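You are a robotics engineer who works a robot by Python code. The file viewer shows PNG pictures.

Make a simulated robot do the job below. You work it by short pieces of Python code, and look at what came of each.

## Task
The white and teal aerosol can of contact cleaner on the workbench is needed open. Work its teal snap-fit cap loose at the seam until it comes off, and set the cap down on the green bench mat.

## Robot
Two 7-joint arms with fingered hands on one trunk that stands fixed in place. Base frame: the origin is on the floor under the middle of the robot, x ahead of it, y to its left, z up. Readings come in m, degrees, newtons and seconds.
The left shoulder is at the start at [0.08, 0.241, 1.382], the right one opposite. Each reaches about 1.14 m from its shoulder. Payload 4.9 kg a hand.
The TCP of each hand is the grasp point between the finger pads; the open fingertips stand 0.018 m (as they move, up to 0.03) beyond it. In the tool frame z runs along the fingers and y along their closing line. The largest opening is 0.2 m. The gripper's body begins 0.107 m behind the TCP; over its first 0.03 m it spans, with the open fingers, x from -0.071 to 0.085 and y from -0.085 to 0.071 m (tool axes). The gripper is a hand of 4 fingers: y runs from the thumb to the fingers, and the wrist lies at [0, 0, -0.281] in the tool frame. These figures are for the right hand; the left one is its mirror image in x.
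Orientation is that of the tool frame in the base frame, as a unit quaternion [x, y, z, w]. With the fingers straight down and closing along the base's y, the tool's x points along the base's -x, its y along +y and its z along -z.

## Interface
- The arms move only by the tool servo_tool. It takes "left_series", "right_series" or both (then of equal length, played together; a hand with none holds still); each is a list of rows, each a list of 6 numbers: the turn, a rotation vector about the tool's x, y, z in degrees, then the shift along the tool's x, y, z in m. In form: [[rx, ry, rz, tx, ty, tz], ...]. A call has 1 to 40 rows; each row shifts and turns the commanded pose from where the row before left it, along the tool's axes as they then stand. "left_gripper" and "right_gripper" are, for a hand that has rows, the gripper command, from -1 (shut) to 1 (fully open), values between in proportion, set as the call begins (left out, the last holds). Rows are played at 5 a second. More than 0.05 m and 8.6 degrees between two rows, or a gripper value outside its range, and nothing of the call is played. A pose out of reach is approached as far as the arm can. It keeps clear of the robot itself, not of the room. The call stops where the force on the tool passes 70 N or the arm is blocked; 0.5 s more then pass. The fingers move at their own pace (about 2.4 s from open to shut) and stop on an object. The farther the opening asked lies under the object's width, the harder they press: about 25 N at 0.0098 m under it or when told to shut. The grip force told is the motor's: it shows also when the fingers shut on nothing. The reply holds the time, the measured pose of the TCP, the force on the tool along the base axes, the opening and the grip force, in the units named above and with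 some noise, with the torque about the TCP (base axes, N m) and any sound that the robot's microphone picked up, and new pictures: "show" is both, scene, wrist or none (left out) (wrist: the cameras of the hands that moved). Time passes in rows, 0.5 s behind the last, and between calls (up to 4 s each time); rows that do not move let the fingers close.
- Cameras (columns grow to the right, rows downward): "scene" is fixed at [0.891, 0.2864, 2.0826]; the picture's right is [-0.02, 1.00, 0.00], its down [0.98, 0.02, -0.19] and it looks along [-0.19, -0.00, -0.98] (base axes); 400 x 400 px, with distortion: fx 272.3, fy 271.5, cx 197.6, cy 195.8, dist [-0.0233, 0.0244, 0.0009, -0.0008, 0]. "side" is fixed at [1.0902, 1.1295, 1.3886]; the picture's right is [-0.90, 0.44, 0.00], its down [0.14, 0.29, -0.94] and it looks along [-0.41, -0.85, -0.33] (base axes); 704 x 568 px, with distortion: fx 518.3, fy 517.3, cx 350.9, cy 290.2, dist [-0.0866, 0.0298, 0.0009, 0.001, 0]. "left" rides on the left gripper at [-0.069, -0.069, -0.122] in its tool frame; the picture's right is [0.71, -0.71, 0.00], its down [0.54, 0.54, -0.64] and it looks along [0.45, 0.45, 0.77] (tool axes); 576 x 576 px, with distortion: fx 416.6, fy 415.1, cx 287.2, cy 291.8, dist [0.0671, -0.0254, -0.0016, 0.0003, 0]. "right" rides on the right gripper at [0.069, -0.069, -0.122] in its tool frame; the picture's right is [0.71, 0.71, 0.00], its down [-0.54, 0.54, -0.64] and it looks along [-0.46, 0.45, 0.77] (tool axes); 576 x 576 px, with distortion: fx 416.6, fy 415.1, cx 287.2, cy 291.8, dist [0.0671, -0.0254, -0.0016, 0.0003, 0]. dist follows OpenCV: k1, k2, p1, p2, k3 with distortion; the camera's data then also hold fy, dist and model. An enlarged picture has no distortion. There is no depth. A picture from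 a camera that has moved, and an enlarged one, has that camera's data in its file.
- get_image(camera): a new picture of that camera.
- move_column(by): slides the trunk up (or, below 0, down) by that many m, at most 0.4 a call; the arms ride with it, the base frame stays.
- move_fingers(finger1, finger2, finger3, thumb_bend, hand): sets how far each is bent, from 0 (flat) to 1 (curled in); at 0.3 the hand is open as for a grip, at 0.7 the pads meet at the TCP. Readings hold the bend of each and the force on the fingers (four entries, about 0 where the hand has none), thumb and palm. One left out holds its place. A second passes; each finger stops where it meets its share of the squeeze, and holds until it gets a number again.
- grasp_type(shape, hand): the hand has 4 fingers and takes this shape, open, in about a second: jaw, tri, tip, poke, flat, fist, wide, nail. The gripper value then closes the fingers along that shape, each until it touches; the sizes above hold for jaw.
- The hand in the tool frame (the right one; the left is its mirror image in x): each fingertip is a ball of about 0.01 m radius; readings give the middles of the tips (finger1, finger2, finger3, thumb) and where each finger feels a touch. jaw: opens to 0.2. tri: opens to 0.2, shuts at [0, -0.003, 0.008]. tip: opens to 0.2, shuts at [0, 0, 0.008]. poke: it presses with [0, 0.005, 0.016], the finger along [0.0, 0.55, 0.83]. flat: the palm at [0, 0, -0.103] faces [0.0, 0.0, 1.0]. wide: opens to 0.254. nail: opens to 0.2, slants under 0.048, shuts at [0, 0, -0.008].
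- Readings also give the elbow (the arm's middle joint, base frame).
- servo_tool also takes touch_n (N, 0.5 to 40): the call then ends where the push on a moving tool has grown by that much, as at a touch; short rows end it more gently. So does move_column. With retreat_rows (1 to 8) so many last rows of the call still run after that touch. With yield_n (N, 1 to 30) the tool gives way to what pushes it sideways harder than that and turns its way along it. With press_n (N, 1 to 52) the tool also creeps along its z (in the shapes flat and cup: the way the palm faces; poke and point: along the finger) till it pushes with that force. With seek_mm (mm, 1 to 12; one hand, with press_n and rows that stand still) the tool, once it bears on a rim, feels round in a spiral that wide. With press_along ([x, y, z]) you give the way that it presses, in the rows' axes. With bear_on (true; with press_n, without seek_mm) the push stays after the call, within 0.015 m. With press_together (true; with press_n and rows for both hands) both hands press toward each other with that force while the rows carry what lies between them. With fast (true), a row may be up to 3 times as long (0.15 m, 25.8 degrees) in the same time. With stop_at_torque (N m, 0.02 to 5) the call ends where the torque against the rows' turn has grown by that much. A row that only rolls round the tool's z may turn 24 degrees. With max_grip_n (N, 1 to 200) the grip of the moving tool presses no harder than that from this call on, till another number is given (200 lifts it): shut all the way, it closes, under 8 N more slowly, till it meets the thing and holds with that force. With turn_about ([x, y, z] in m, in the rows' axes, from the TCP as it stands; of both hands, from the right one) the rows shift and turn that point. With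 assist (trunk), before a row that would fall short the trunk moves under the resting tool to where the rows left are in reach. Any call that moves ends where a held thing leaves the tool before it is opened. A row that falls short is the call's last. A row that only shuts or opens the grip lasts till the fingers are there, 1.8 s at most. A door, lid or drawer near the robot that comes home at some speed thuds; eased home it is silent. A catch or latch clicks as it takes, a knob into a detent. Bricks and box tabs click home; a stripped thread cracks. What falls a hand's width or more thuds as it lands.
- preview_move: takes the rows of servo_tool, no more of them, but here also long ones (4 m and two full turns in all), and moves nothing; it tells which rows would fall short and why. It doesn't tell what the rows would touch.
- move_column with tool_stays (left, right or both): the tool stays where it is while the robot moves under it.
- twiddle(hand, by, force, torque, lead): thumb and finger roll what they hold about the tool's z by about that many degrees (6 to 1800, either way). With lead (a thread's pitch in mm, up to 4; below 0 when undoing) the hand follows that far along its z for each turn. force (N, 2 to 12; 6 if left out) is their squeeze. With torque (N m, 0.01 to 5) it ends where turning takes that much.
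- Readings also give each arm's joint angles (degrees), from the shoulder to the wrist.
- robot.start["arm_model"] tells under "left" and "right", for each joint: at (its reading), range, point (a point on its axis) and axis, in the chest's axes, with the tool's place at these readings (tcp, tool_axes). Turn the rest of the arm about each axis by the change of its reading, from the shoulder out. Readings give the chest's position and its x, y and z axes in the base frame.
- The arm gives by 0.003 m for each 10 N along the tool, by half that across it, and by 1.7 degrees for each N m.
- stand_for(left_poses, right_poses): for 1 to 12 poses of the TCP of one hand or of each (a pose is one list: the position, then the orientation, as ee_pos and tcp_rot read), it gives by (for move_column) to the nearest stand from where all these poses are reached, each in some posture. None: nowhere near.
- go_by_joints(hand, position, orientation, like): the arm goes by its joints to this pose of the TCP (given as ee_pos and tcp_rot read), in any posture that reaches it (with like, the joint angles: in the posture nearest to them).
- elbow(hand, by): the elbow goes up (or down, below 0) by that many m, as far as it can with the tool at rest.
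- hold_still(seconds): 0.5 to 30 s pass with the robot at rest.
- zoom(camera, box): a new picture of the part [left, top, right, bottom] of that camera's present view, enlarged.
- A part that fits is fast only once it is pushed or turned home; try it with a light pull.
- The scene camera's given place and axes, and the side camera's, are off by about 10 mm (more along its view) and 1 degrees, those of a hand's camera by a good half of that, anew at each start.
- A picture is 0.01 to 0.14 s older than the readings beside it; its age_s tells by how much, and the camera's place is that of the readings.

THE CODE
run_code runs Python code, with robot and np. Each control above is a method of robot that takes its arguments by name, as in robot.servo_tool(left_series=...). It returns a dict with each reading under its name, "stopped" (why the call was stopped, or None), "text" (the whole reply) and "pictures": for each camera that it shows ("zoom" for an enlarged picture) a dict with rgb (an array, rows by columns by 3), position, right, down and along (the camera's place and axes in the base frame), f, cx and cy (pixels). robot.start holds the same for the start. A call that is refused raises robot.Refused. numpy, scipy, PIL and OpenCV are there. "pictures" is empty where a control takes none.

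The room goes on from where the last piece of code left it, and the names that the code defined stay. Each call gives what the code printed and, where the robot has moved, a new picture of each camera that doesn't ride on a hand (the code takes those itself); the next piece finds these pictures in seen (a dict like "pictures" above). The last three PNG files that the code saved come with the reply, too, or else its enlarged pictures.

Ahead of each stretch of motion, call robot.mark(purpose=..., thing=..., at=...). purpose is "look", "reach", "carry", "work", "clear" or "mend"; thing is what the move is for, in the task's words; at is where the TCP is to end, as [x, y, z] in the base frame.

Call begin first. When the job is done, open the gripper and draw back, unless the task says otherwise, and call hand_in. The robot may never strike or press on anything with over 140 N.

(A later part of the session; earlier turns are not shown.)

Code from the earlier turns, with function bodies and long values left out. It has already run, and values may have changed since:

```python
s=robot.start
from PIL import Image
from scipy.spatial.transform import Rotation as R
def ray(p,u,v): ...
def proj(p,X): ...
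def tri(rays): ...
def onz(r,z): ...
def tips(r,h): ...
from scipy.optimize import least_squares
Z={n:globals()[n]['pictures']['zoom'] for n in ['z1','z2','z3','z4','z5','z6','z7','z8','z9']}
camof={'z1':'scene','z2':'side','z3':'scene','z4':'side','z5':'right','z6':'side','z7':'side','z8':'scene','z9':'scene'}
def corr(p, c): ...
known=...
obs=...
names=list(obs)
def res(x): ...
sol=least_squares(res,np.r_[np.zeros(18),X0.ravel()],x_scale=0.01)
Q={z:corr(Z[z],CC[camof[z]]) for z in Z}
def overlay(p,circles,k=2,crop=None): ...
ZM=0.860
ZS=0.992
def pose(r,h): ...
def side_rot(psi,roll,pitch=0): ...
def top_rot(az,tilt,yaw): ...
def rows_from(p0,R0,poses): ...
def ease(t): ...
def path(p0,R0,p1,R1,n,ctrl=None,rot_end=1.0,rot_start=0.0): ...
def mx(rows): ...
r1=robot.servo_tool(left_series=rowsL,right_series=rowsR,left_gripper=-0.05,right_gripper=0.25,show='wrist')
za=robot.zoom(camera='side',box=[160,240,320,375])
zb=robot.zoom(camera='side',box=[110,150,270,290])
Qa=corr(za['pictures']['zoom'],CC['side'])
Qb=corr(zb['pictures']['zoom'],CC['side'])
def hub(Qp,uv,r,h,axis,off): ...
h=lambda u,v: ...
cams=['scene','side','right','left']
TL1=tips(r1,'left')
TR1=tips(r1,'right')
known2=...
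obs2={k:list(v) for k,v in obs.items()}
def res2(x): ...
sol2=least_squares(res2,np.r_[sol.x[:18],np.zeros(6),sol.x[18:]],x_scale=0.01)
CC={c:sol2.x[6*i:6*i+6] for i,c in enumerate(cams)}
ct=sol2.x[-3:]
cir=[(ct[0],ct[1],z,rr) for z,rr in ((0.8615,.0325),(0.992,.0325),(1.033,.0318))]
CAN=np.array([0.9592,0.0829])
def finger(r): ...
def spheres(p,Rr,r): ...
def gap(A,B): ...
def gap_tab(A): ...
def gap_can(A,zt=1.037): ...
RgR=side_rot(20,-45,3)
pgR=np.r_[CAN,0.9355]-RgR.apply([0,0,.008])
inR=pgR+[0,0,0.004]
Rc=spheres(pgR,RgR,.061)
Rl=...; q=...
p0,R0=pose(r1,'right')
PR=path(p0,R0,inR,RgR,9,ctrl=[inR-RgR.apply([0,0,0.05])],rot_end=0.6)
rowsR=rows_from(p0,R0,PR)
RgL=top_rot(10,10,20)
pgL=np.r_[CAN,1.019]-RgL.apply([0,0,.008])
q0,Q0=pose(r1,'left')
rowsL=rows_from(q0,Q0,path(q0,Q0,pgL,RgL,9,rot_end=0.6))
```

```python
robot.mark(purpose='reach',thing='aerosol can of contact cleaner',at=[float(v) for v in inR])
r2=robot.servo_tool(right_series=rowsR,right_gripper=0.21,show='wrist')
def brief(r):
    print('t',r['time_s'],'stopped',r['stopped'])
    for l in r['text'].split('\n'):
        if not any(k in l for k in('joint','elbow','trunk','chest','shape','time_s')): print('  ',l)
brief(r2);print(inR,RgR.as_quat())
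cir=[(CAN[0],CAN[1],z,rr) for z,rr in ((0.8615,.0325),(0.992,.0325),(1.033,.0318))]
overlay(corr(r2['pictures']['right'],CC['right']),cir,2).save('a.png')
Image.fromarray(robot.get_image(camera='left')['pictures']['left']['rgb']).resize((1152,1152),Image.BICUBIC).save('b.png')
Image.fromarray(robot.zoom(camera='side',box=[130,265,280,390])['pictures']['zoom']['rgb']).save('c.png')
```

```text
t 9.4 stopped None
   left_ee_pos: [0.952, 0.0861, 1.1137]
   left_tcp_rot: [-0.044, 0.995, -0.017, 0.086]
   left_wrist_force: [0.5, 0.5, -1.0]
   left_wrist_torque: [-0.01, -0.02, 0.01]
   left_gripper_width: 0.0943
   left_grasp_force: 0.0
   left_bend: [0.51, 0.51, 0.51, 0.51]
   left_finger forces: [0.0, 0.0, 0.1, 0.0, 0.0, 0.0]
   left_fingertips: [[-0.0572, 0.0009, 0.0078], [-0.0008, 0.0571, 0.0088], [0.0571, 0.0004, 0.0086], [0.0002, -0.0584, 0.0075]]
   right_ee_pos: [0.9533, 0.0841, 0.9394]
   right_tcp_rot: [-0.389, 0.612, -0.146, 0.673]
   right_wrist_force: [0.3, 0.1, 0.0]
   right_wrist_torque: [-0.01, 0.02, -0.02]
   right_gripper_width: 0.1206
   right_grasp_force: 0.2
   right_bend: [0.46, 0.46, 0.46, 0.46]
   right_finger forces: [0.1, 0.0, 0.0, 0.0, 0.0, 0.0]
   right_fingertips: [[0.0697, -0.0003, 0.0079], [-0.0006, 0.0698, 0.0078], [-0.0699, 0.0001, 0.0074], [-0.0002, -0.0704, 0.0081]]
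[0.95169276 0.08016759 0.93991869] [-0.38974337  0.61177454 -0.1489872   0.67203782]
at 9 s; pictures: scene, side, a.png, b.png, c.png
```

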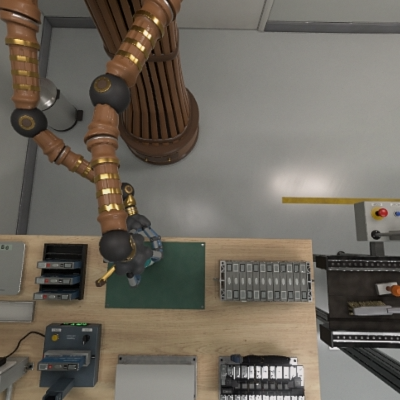

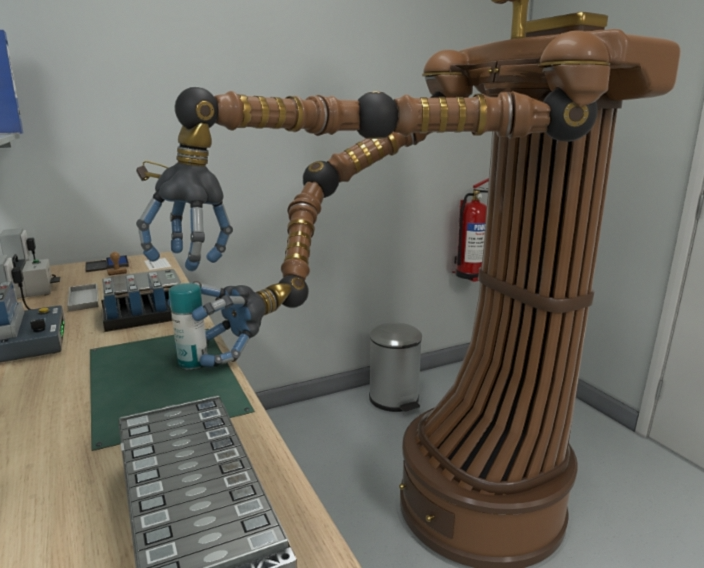

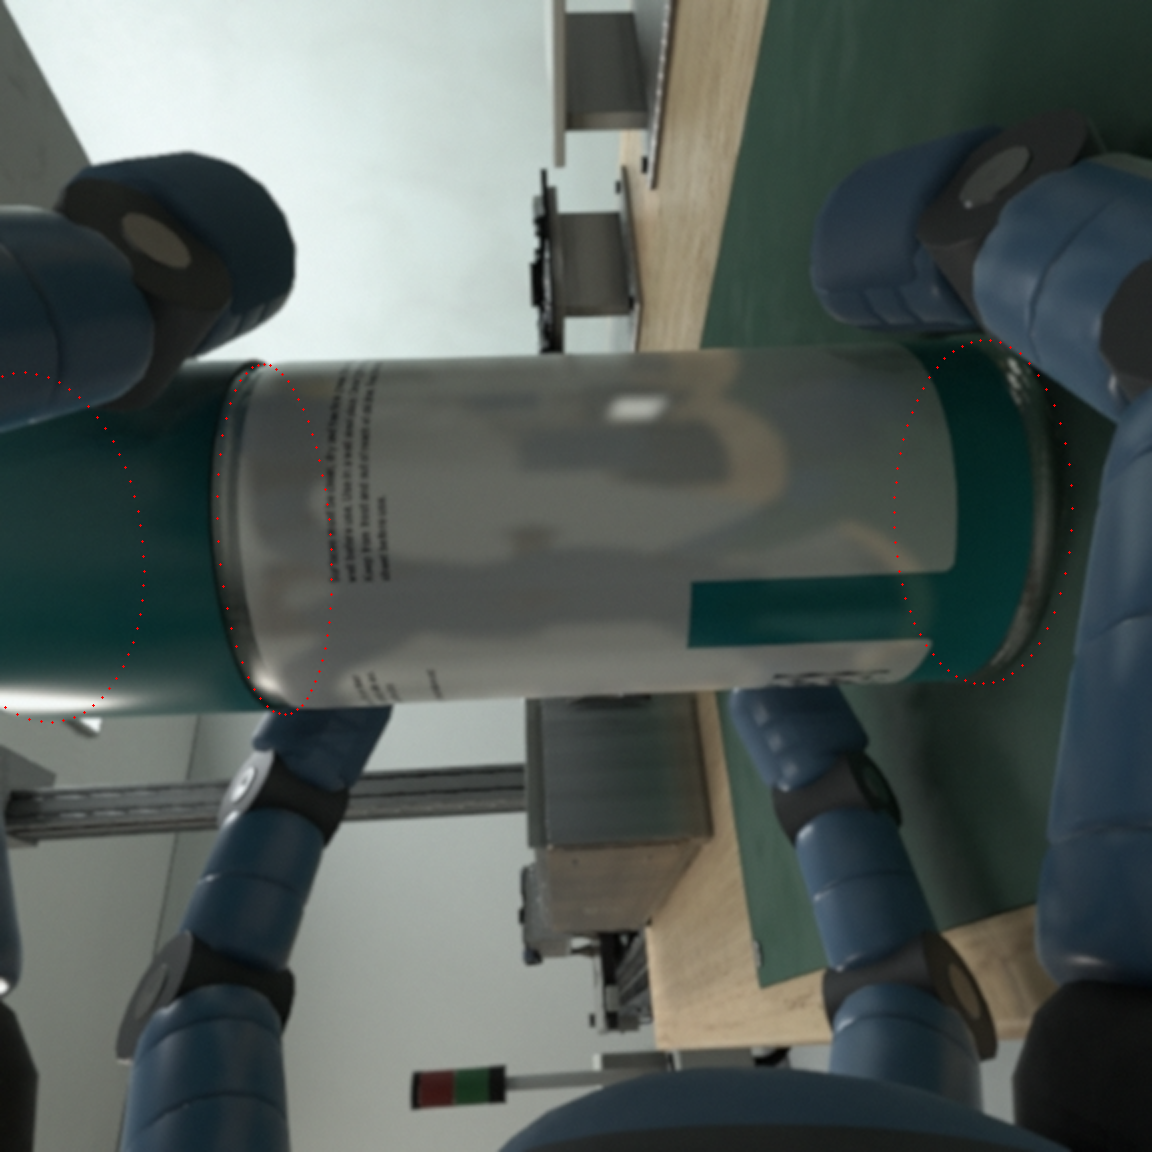

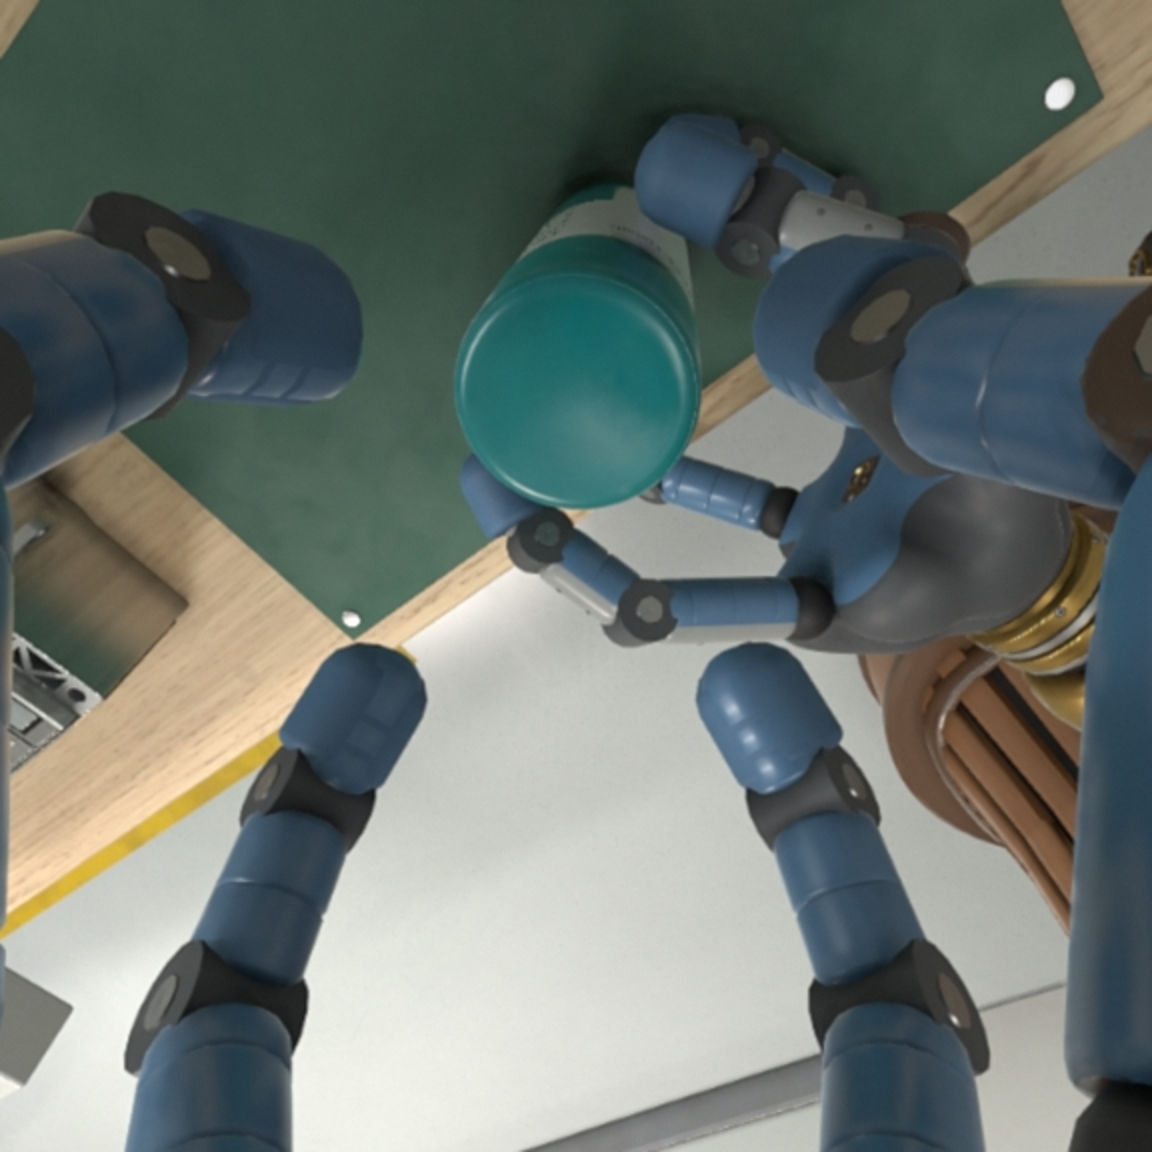

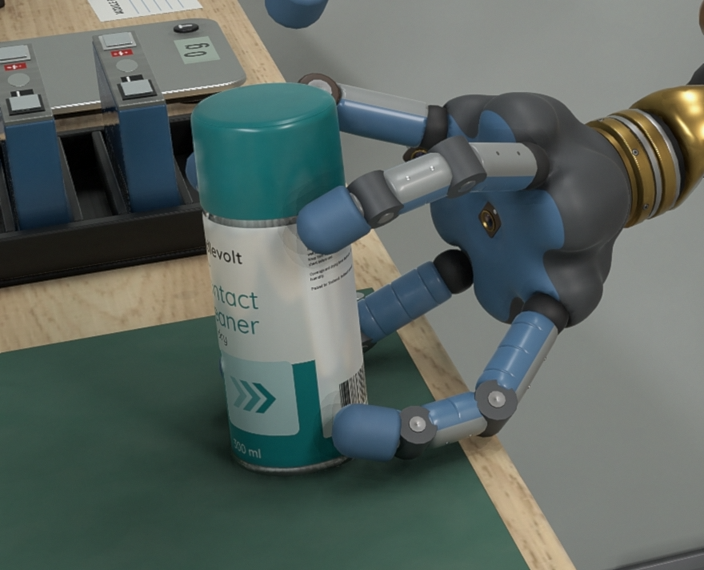

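```python
p0,R0=pose(r2,'right')
d=np.array([-0.0012,-0.0036,-0.0033])
robot.mark(purpose='reach',thing='aerosol can of contact cleaner',at=[float(v) for v in p0+d])
rows=rows_from(p0,R0,[(p0+d*0.5,R0),(p0+d,R0)])
r3=robot.servo_tool(right_series=rows,right_gripper=0.13)
brief(r3)
if r3['stopped'] is None and np.linalg.norm(r3['right_wrist_force'])<4:
    r4=robot.servo_tool(right_series=[[0]*6]*4,right_gripper=-1,show='wrist')
    brief(r4)
    overlay(corr(r4['pictures']['right'],CC['right']),cir,2).save('a.png')
    Lp=robot.get_image(camera='left')['pictures']['left']
    overlay(corr(Lp,CC['left']),cir,2).save('b.png')
    Image.fromarray(robot.zoom(camera='side',box=[130,265,280,390])['pictures']['zoom']['rgb']).save('c.png')
```

```text
t 10.3 stopped None
   left_ee_pos: [0.952, 0.086, 1.1136]
   left_tcp_rot: [-0.044, 0.995, -0.017, 0.086]
   left_wrist_force: [0.1, 0.3, 0.4]
   left_wrist_torque: [0.0, 0.03, -0.02]
   left_gripper_width: 0.0943
   left_grasp_force: 0.0
   left_bend: [0.51, 0.51, 0.51, 0.51]
   left_finger forces: [0.0, 0.0, 0.0, 0.0, 0.0, 0.0]
   left_fingertips: [[-0.0572, 0.0009, 0.0078], [-0.0008, 0.0571, 0.0088], [0.0571, 0.0004, 0.0086], [0.0002, -0.0584, 0.0075]]
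   right_ee_pos: [0.9514, 0.0798, 0.9372]
   right_tcp_rot: [-0.389, 0.612, -0.146, 0.673]
   right_wrist_force: [0.1, -0.7, -0.7]
   right_wrist_torque: [0.0, 0.03, 0.01]
   right_gripper_width: 0.1111
   right_grasp_force: 0.0
   right_bend: [0.48, 0.48, 0.48, 0.48]
   right_finger forces: [0.0, 0.0, 0.1, 0.0, 0.0, 0.2]
   right_fingertips: [[0.0649, 0.0004, 0.0083], [0.0004, 0.0667, 0.0079], [-0.0657, -0.0003, 0.0075], [0.0001, -0.0666, 0.0074]]
t 12.3 stopped None
   left_ee_pos: [0.9519, 0.0859, 1.1137]
   left_tcp_rot: [-0.044, 0.995, -0.016, 0.086]
   left_wrist_force: [-0.4, 0.0, 0.1]
   left_mean force: [0.04, -0.07, -0.21]
   left_wrist_torque: [-0.01, -0.06, 0.01]
   left_gripper_width: 0.0943
   left_grasp_force: 0.1
   left_bend: [0.51, 0.51, 0.51, 0.51]
   left_finger forces: [0.0, 0.0, 0.1, 0.1, 0.0, 0.0]
   left_fingertips: [[-0.0572, 0.0009, 0.0078], [-0.0008, 0.0571, 0.0088], [0.0571, 0.0004, 0.0086], [0.0002, -0.0584, 0.0075]]
   right_ee_pos: [0.9522, 0.0794, 0.9387]
   right_tcp_rot: [-0.388, 0.612, -0.148, 0.673]
   right_wrist_force: [0.9, -0.5, 4.0]
   right_mean force: [0.48, 0.04, 0.82]
   right_wrist_torque: [0.13, 0.05, -0.06]
   right_gripper_width: 0.0833
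   right_grasp_force: 25.3
   right_bend: [0.58, 0.54, 0.53, 0.54]
   right_finger forces: [19.4, 21.1, 22.4, 0.0, 25.1, 0.1]
   right_fingertips: [[0.0411, -0.0091, 0.0037], [-0.0091, 0.0511, 0.0056], [-0.0517, 0.0101, 0.0051], [-0.0006, -0.0485, 0.0074]]
   right_touch: [[0.0358, -0.0043, 0.0045], [-0.005, 0.0476, 0.0054], [-0.048, 0.0054, 0.0066], [-0.0038, -0.0428, 0.0069]]
at 12 s; pictures: scene, side, a.png, b.png, c.png
```

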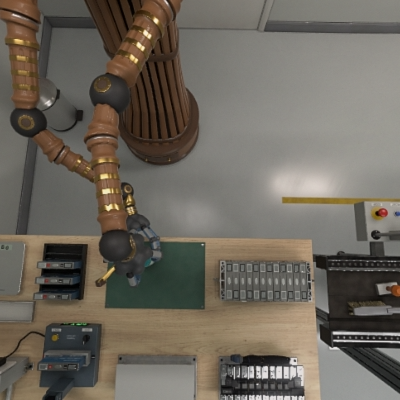

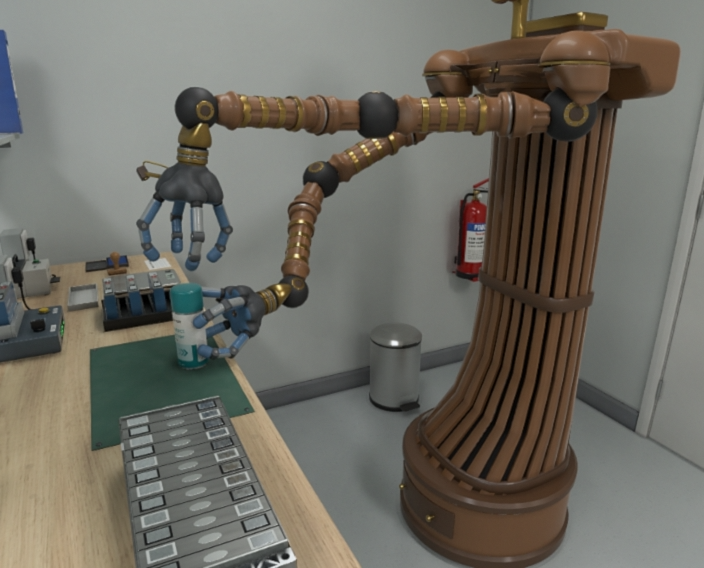

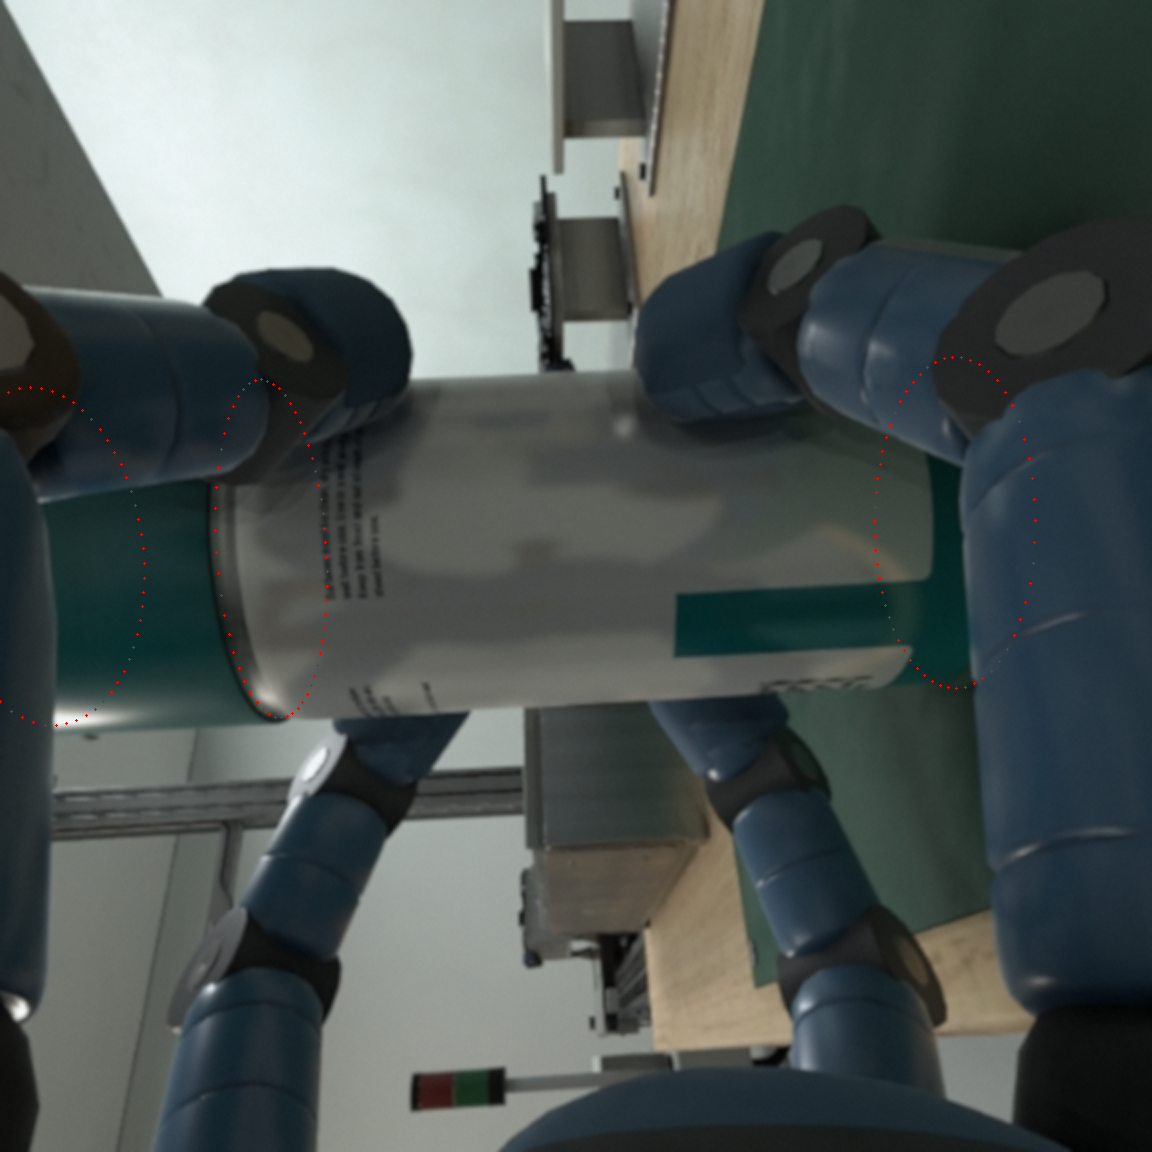

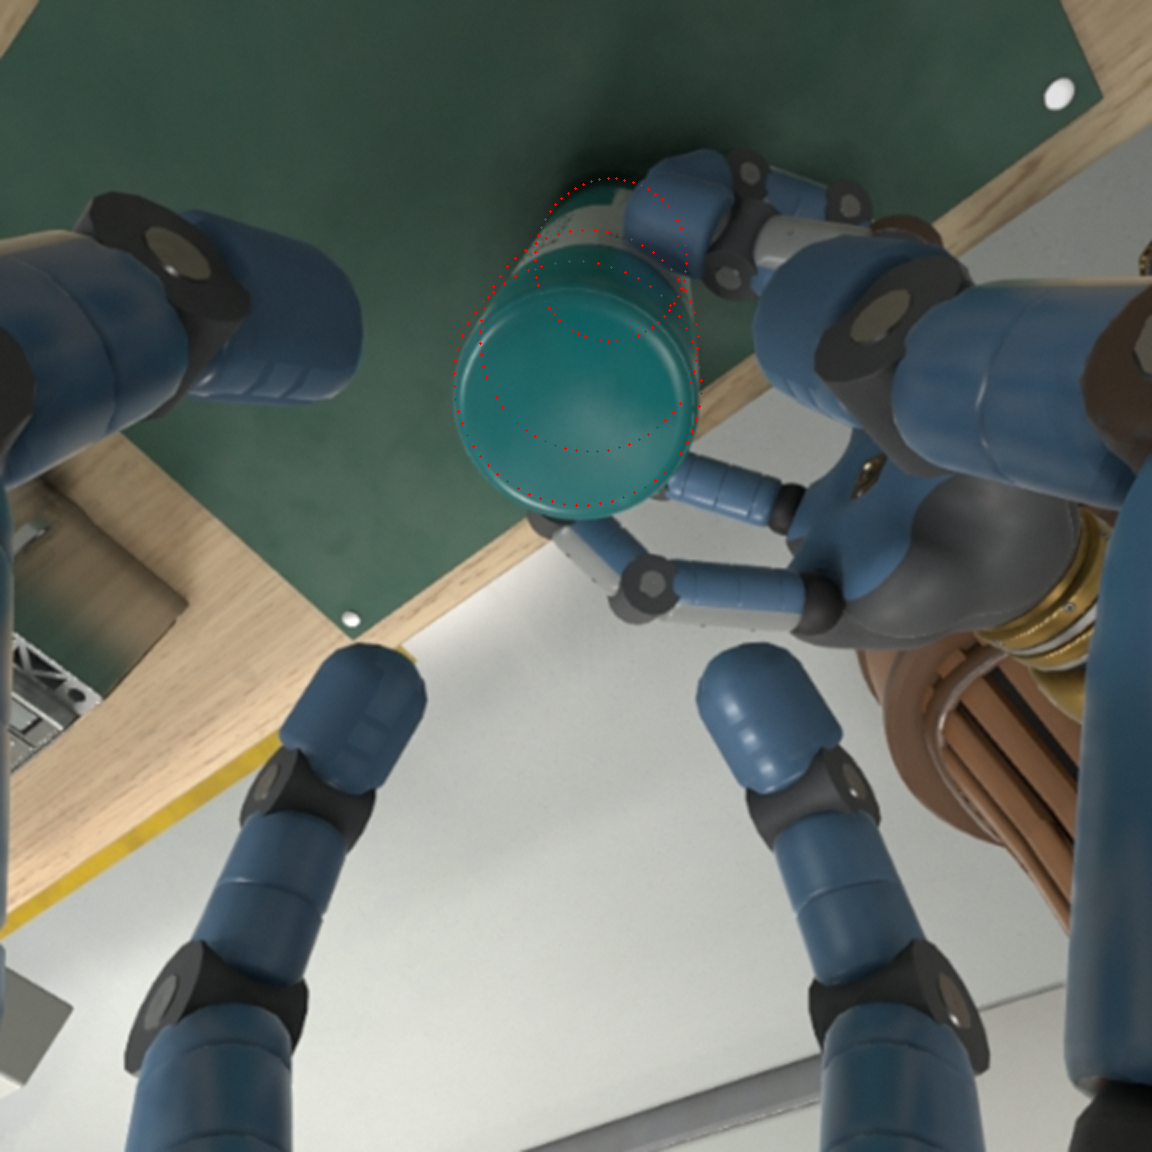

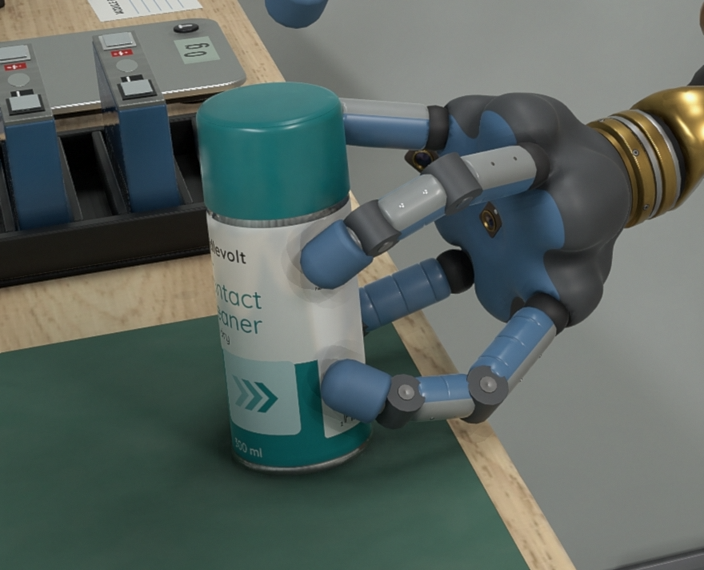

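```python
Lc=corr(Lp,CC['left'])
capxy=onz(ray(Lc,577/2-.25,402/2-.25),1.035);print(capxy)
CAP=capxy[:2]
RgL=top_rot(5,10,18);pgL=np.r_[CAP,1.0175]-RgL.apply([0,0,.008])
q0,Q0=pose(r4,'left')
PL=path(q0,Q0,pgL,RgL,9,ctrl=[pgL+[0,0,0.05]],rot_end=0.65)
rowsL=rows_from(q0,Q0,PL);print(mx(rowsL),pgL)
pv=robot.preview_move(left_series=rowsL);print(pv['text'])
if 'every row is in reach' in pv['text']:
    robot.mark(purpose='reach',thing='teal snap-fit cap',at=[float(v) for v in pgL])
    r5=robot.servo_tool(left_series=rowsL,left_gripper=-0.13,show='wrist')
    brief(r5);print(tips(r5,'left').round(4),r5['left_joint angles'])
    cir2=[(CAP[0],CAP[1],z,rr) for z,rr in ((0.992,.0325),(1.033,.0318))]
    overlay(corr(r5['pictures']['left'],CC['left']),cir2,2).save('a.png')
    Image.fromarray(robot.get_image(camera='right')['pictures']['right']['rgb']).save('b.png')
    Image.fromarray(robot.zoom(camera='side',box=[120,245,290,385])['pictures']['zoom']['rgb']).resize((1056,855),Image.BICUBIC).save('c.png')
```

```text
[0.95763122 0.08361199 1.035     ]
(np.float64(3.21), np.float64(0.0147)) [0.95624732 0.08349091 1.02537846]
every row is in reach
left fingertips at the last pose, as now bent (base frame): [[1.011, 0.1, 1.026], [0.94, 0.137, 1.014], [0.904, 0.065, 1.007], [0.975, 0.027, 1.019]]
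t 14.6 stopped None
   left_ee_pos: [0.9572, 0.0827, 1.0251]
   left_tcp_rot: [-0.154, 0.984, -0.009, 0.086]
   left_wrist_force: [-0.4, 0.0, 1.0]
   left_wrist_torque: [0.0, -0.01, 0.02]
   left_gripper_width: 0.0876
   left_grasp_force: 0.1
   left_bend: [0.53, 0.53, 0.53, 0.52]
   left_finger forces: [0.1, 0.0, 0.0, 0.1, 0.1, 0.0]
   left_fingertips: [[-0.0528, -0.0002, 0.0076], [-0.0001, 0.0532, 0.0082], [0.0529, -0.0001, 0.0079], [-0.0001, -0.0533, 0.0075]]
   right_ee_pos: [0.9521, 0.0794, 0.9388]
   right_tcp_rot: [-0.388, 0.613, -0.148, 0.672]
   right_wrist_force: [1.1, -0.8, 4.2]
   right_wrist_torque: [0.09, 0.12, 0.0]
   right_gripper_width: 0.0832
   right_grasp_force: 24.9
   right_bend: [0.58, 0.54, 0.53, 0.54]
   right_finger forces: [27.6, 29.2, 27.8, 0.0, 30.2, 0.1]
   right_fingertips: [[0.0405, -0.0078, 0.0052], [-0.0076, 0.0517, 0.007], [-0.0517, 0.0086, 0.0056], [-0.0006, -0.0485, 0.0074]]
   right_touch: [[0.037, -0.0032, 0.0047], [-0.0041, 0.0469, 0.006], [-0.0478, 0.0048, 0.006], [-0.0043, -0.0426, 0.0074]]
[[1.0081 0.0987 1.0264]
 [0.9427 0.1335 1.0147]
 [0.909  0.0666 1.0085]
 [0.9747 0.032  1.0201]] [-29.5, 83.3, 86.3, 38.3, -81.8, -76.9, 98.8]
at 15 s; pictures: scene, side, a.png, b.png, c.png
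```

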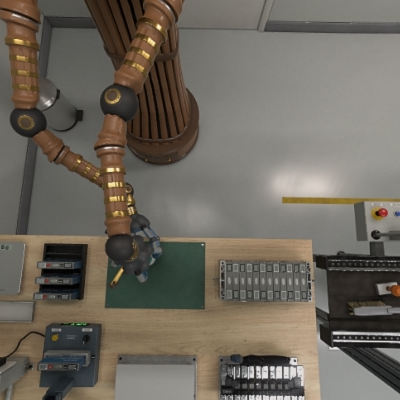

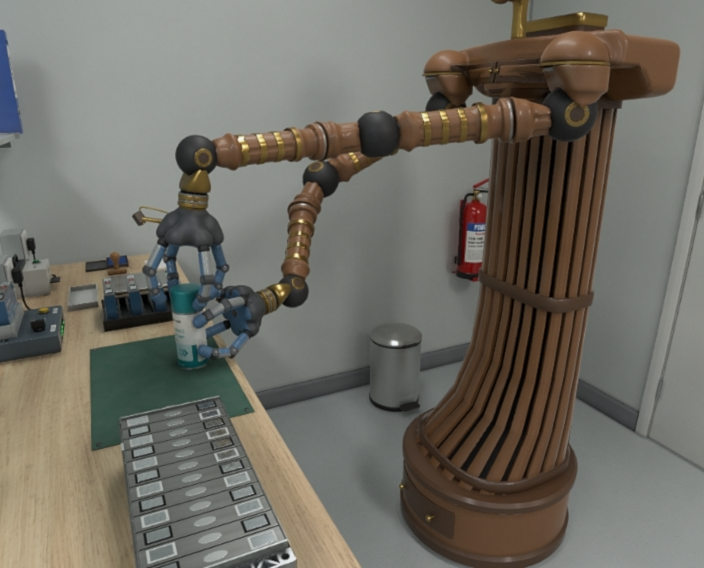

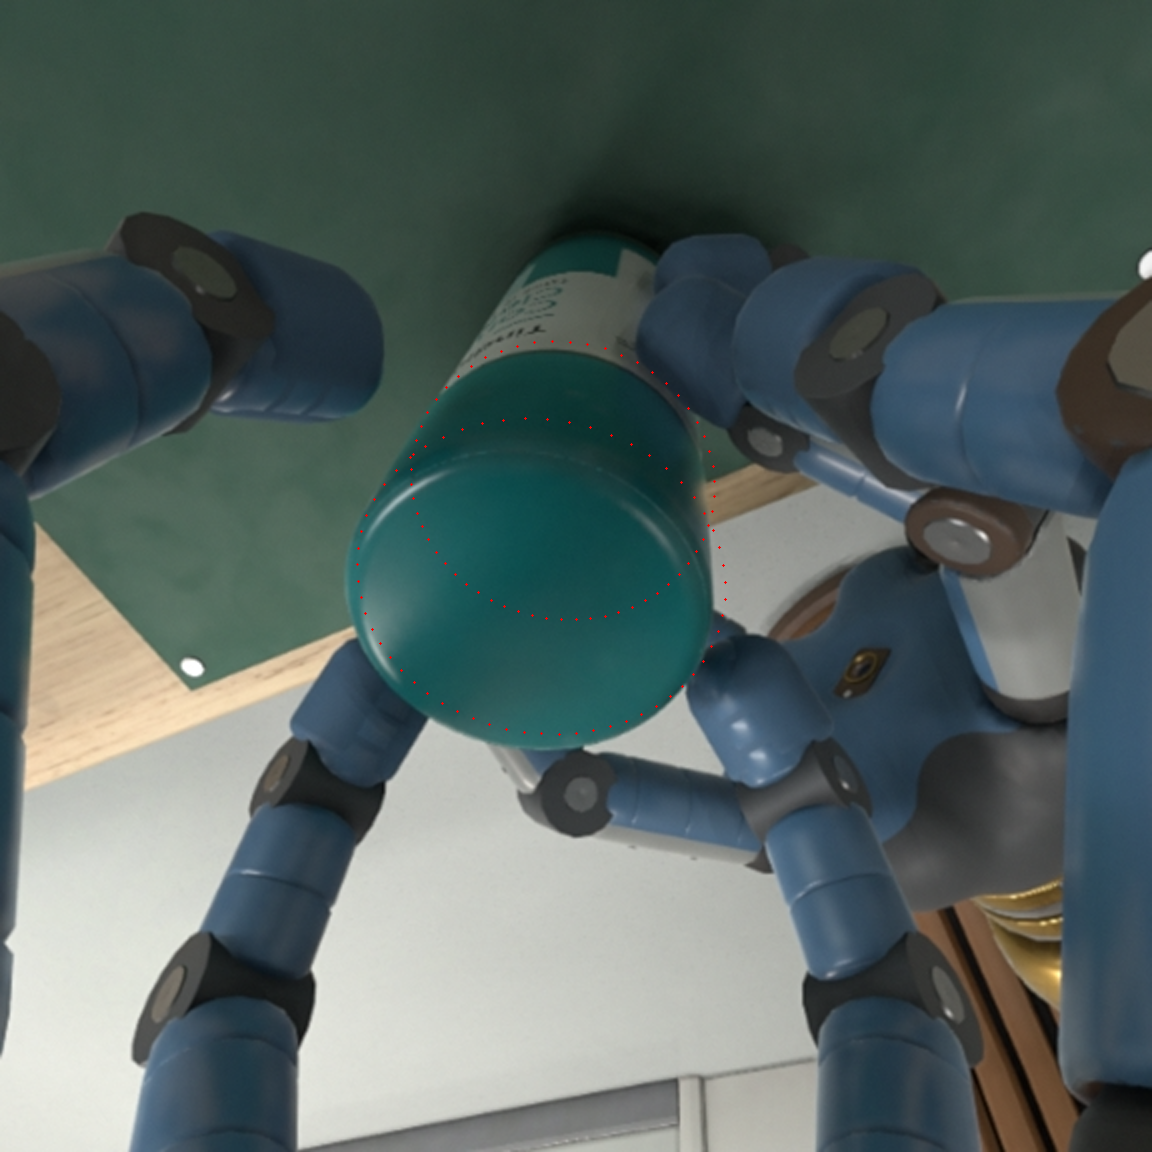

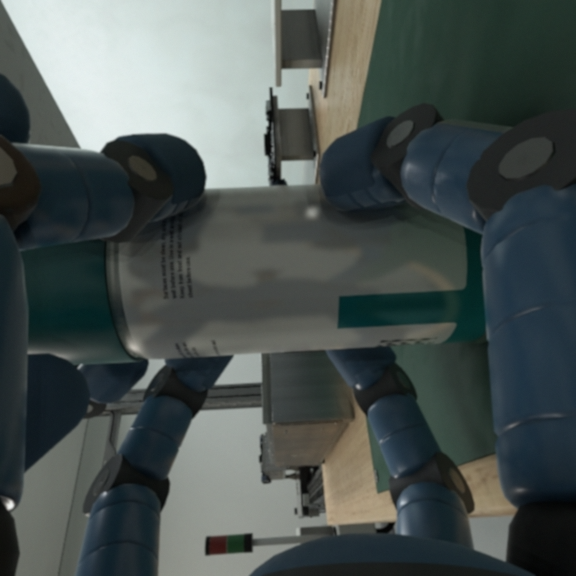

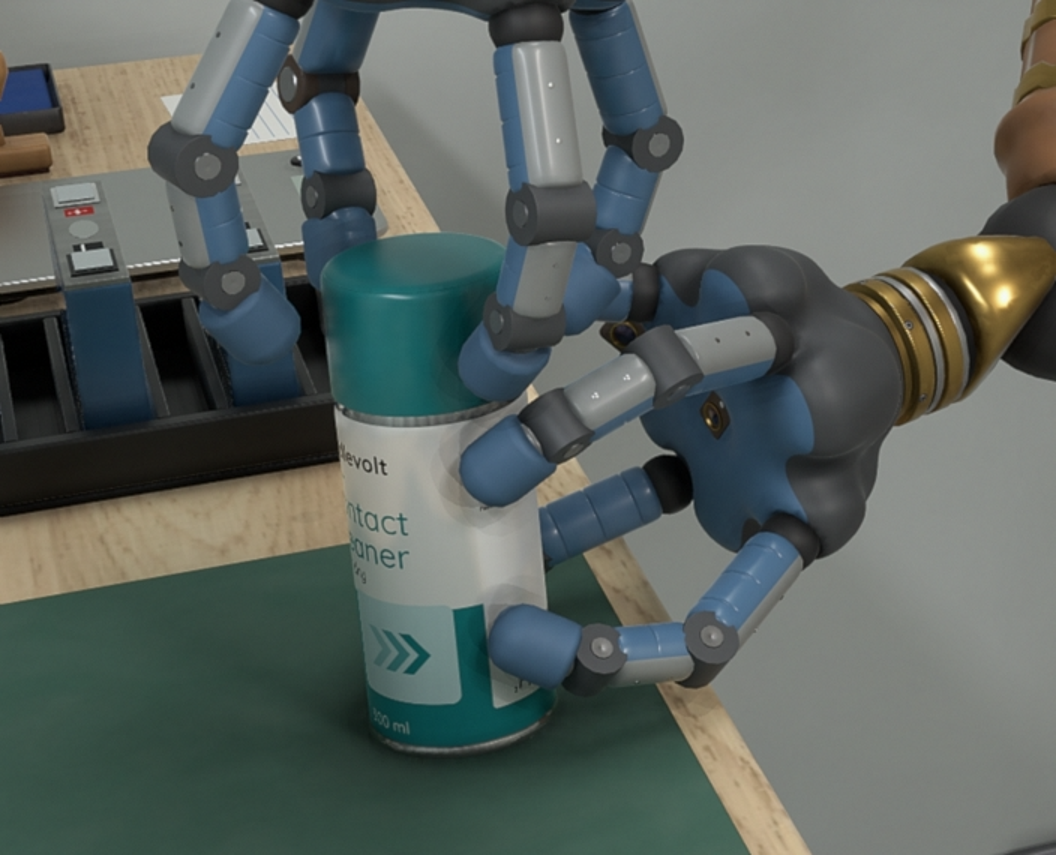

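```python
q0,Q0=pose(r5,'left')
d=np.array([-0.001,0.002,-0.002])
robot.mark(purpose='reach',thing='teal snap-fit cap',at=[float(v) for v in q0+d])
rows=rows_from(q0,Q0,[(q0+d,Q0)])+[[0]*6]*5
r6=robot.servo_tool(left_series=rows,left_gripper=-1,show='wrist')
brief(r6);print(tips(r6,'left').round(4))
def look(r=None,box=[120,245,290,385]):
    Image.fromarray(robot.get_image(camera='left')['pictures']['left']['rgb']).save('a.png')
    Image.fromarray(robot.get_image(camera='right')['pictures']['right']['rgb']).save('b.png')
    Image.fromarray(robot.zoom(camera='side',box=box)['pictures']['zoom']['rgb']).resize((1056,855),Image.BICUBIC).save('c.png')
look()
```

```text
t 17.0 stopped None
   left_ee_pos: [0.9534, 0.0847, 1.0216]
   left_tcp_rot: [-0.153, 0.985, -0.008, 0.083]
   left_wrist_force: [-2.2, 1.4, -0.9]
   left_mean force: [-0.51, 0.44, 0.17]
   left_wrist_torque: [0.04, 0.18, 0.0]
   left_gripper_width: 0.061
   left_grasp_force: 25.4
   left_bend: [0.58, 0.58, 0.59, 0.58]
   left_finger forces: [21.2, 22.4, 22.1, 0.0, 20.5, 0.0]
   left_fingertips: [[-0.0409, -0.0005, 0.0076], [0.0002, 0.0402, 0.0075], [0.0374, 0.0003, 0.0083], [0.0002, -0.0376, 0.0064]]
   left_touch: [[-0.035, 0.0001, 0.0068], [0.0003, 0.0335, 0.0077], [0.0307, 0.0001, 0.0088], [0.0003, -0.0308, 0.0072]]
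   right_ee_pos: [0.9522, 0.0793, 0.9388]
   right_tcp_rot: [-0.388, 0.613, -0.147, 0.672]
   right_wrist_force: [1.2, -1.8, 5.0]
   right_mean force: [0.25, -0.89, 4.51]
   right_wrist_torque: [0.17, 0.18, -0.01]
   right_gripper_width: 0.0837
   right_grasp_force: 25.1
   right_bend: [0.58, 0.54, 0.53, 0.54]
   right_finger forces: [26.8, 28.9, 27.7, 0.0, 31.5, 0.1]
   right_fingertips: [[0.0418, -0.0083, 0.0053], [-0.0076, 0.0517, 0.007], [-0.0517, 0.0086, 0.0056], [-0.0006, -0.0485, 0.0074]]
   right_touch: [[0.0368, -0.0038, 0.0048], [-0.0043, 0.0468, 0.0062], [-0.0477, 0.0053, 0.0058], [-0.004, -0.044, 0.007]]
[[0.9932 0.0967 1.0207]
 [0.9424 0.123  1.0125]
 [0.9196 0.0738 1.0074]
 [0.9656 0.0489 1.0168]]
at 17 s; pictures: scene, side, a.png, b.png, c.png
```

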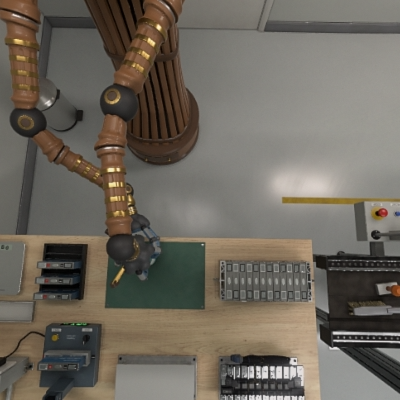

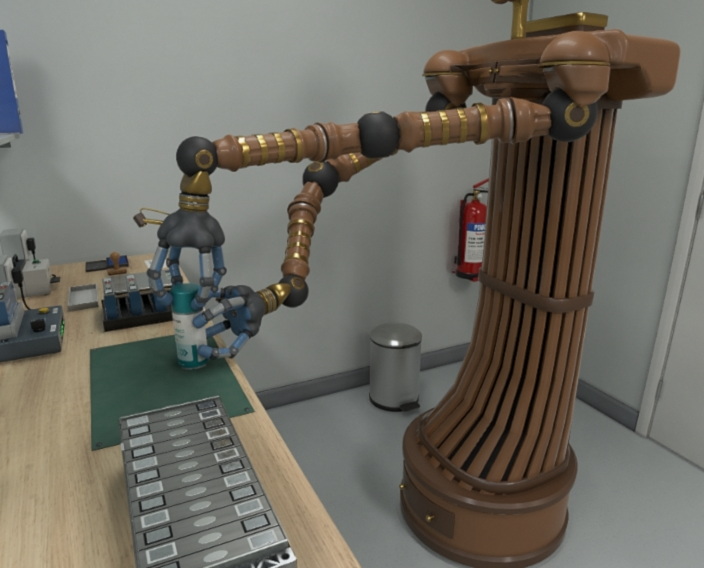

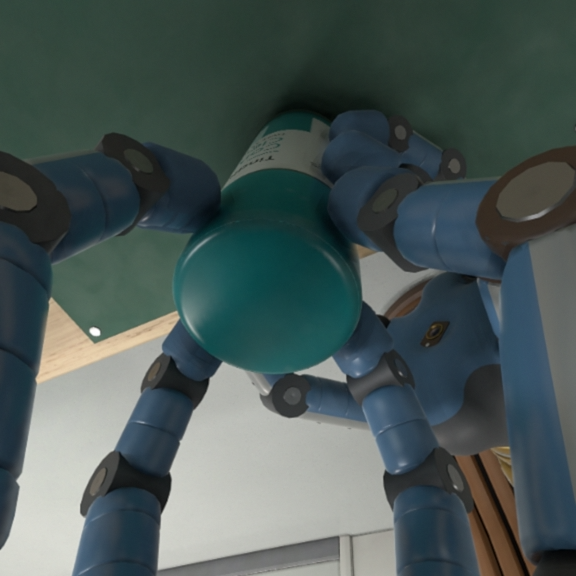

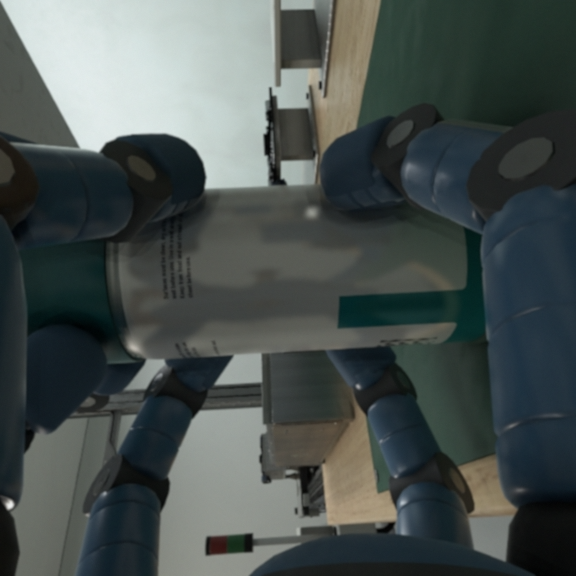

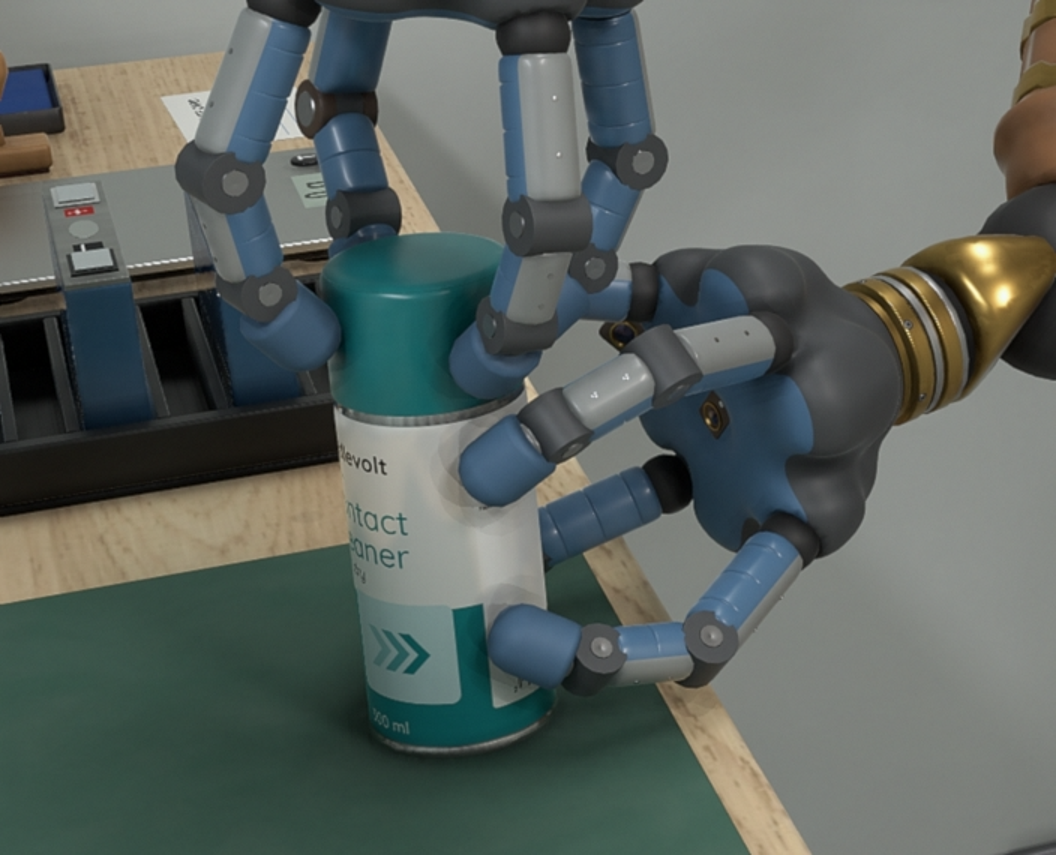

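```python
qB,QB=pose(r6,'left');pB,RB=pose(r6,'right')
SEAM=np.array([0.9555,0.0855,ZS])
def capPose(lift,ax=0,ay=0,az=0):
    Rw=R.from_rotvec(np.radians([ax,ay,az]))
    return SEAM+Rw.apply(qB-SEAM)+[0,0,lift],Rw*QB
seq=[capPose(l,a) for l,a in [(.0015,1),(.003,2.2),(.0045,3),(.0055,2),(.0065,0),(.0075,-2),(.0085,-3),(.0095,-2),(.010,0),(.010,0)]]
rowsL=rows_from(qB,QB,seq);curL=seq[-1]
seqR=[(pB+[0,0,-0.002*min(1,(i+1)/8)],RB) for i in range(len(seq))]
rowsR=rows_from(pB,RB,seqR);curR=seqR[-1]
robot.mark(purpose='work',thing='teal snap-fit cap',at=[float(v) for v in curL[0]])
r7=robot.servo_tool(left_series=rowsL,right_series=rowsR)
brief(r7);look()
```

```text
t 20.3 stopped None
   left_ee_pos: [0.9557, 0.0834, 1.0327]
   left_tcp_rot: [-0.156, 0.984, -0.008, 0.087]
   left_wrist_force: [0.2, 0.7, 0.6]
   left_wrist_torque: [0.02, 0.01, 0.02]
   left_gripper_width: 0.0614
   left_grasp_force: 24.9
   left_bend: [0.58, 0.58, 0.6, 0.58]
   left_finger forces: [22.1, 22.9, 22.0, 0.1, 22.9, 0.0]
   left_fingertips: [[-0.0403, 0.0003, 0.0072], [0.0005, 0.0404, 0.007], [0.036, -0.0003, 0.0074], [0.0002, -0.0376, 0.0064]]
   left_touch: [[-0.0351, 0.0003, 0.007], [-0.0001, 0.0333, 0.0071], [0.0304, -0.0003, 0.0071], [0.0003, -0.0308, 0.0066]]
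   right_ee_pos: [0.9526, 0.0789, 0.9385]
   right_tcp_rot: [-0.386, 0.613, -0.147, 0.673]
   right_wrist_force: [2.7, 1.0, 9.2]
   right_wrist_torque: [0.21, 0.13, -0.05]
   right_gripper_width: 0.0838
   right_grasp_force: 25.1
   right_bend: [0.58, 0.54, 0.53, 0.54]
   right_finger forces: [27.1, 29.1, 27.9, 0.1, 31.0, 0.1]
   right_fingertips: [[0.0413, -0.0078, 0.0049], [-0.0091, 0.0527, 0.0061], [-0.0517, 0.0086, 0.0056], [-0.0006, -0.0485, 0.0074]]
   right_touch: [[0.0373, -0.0029, 0.0053], [-0.0047, 0.0471, 0.0067], [-0.048, 0.0049, 0.0057], [-0.0038, -0.044, 0.0071]]
   heard: pop
at 20 s; pictures: scene, side, a.png, b.png, c.png
```

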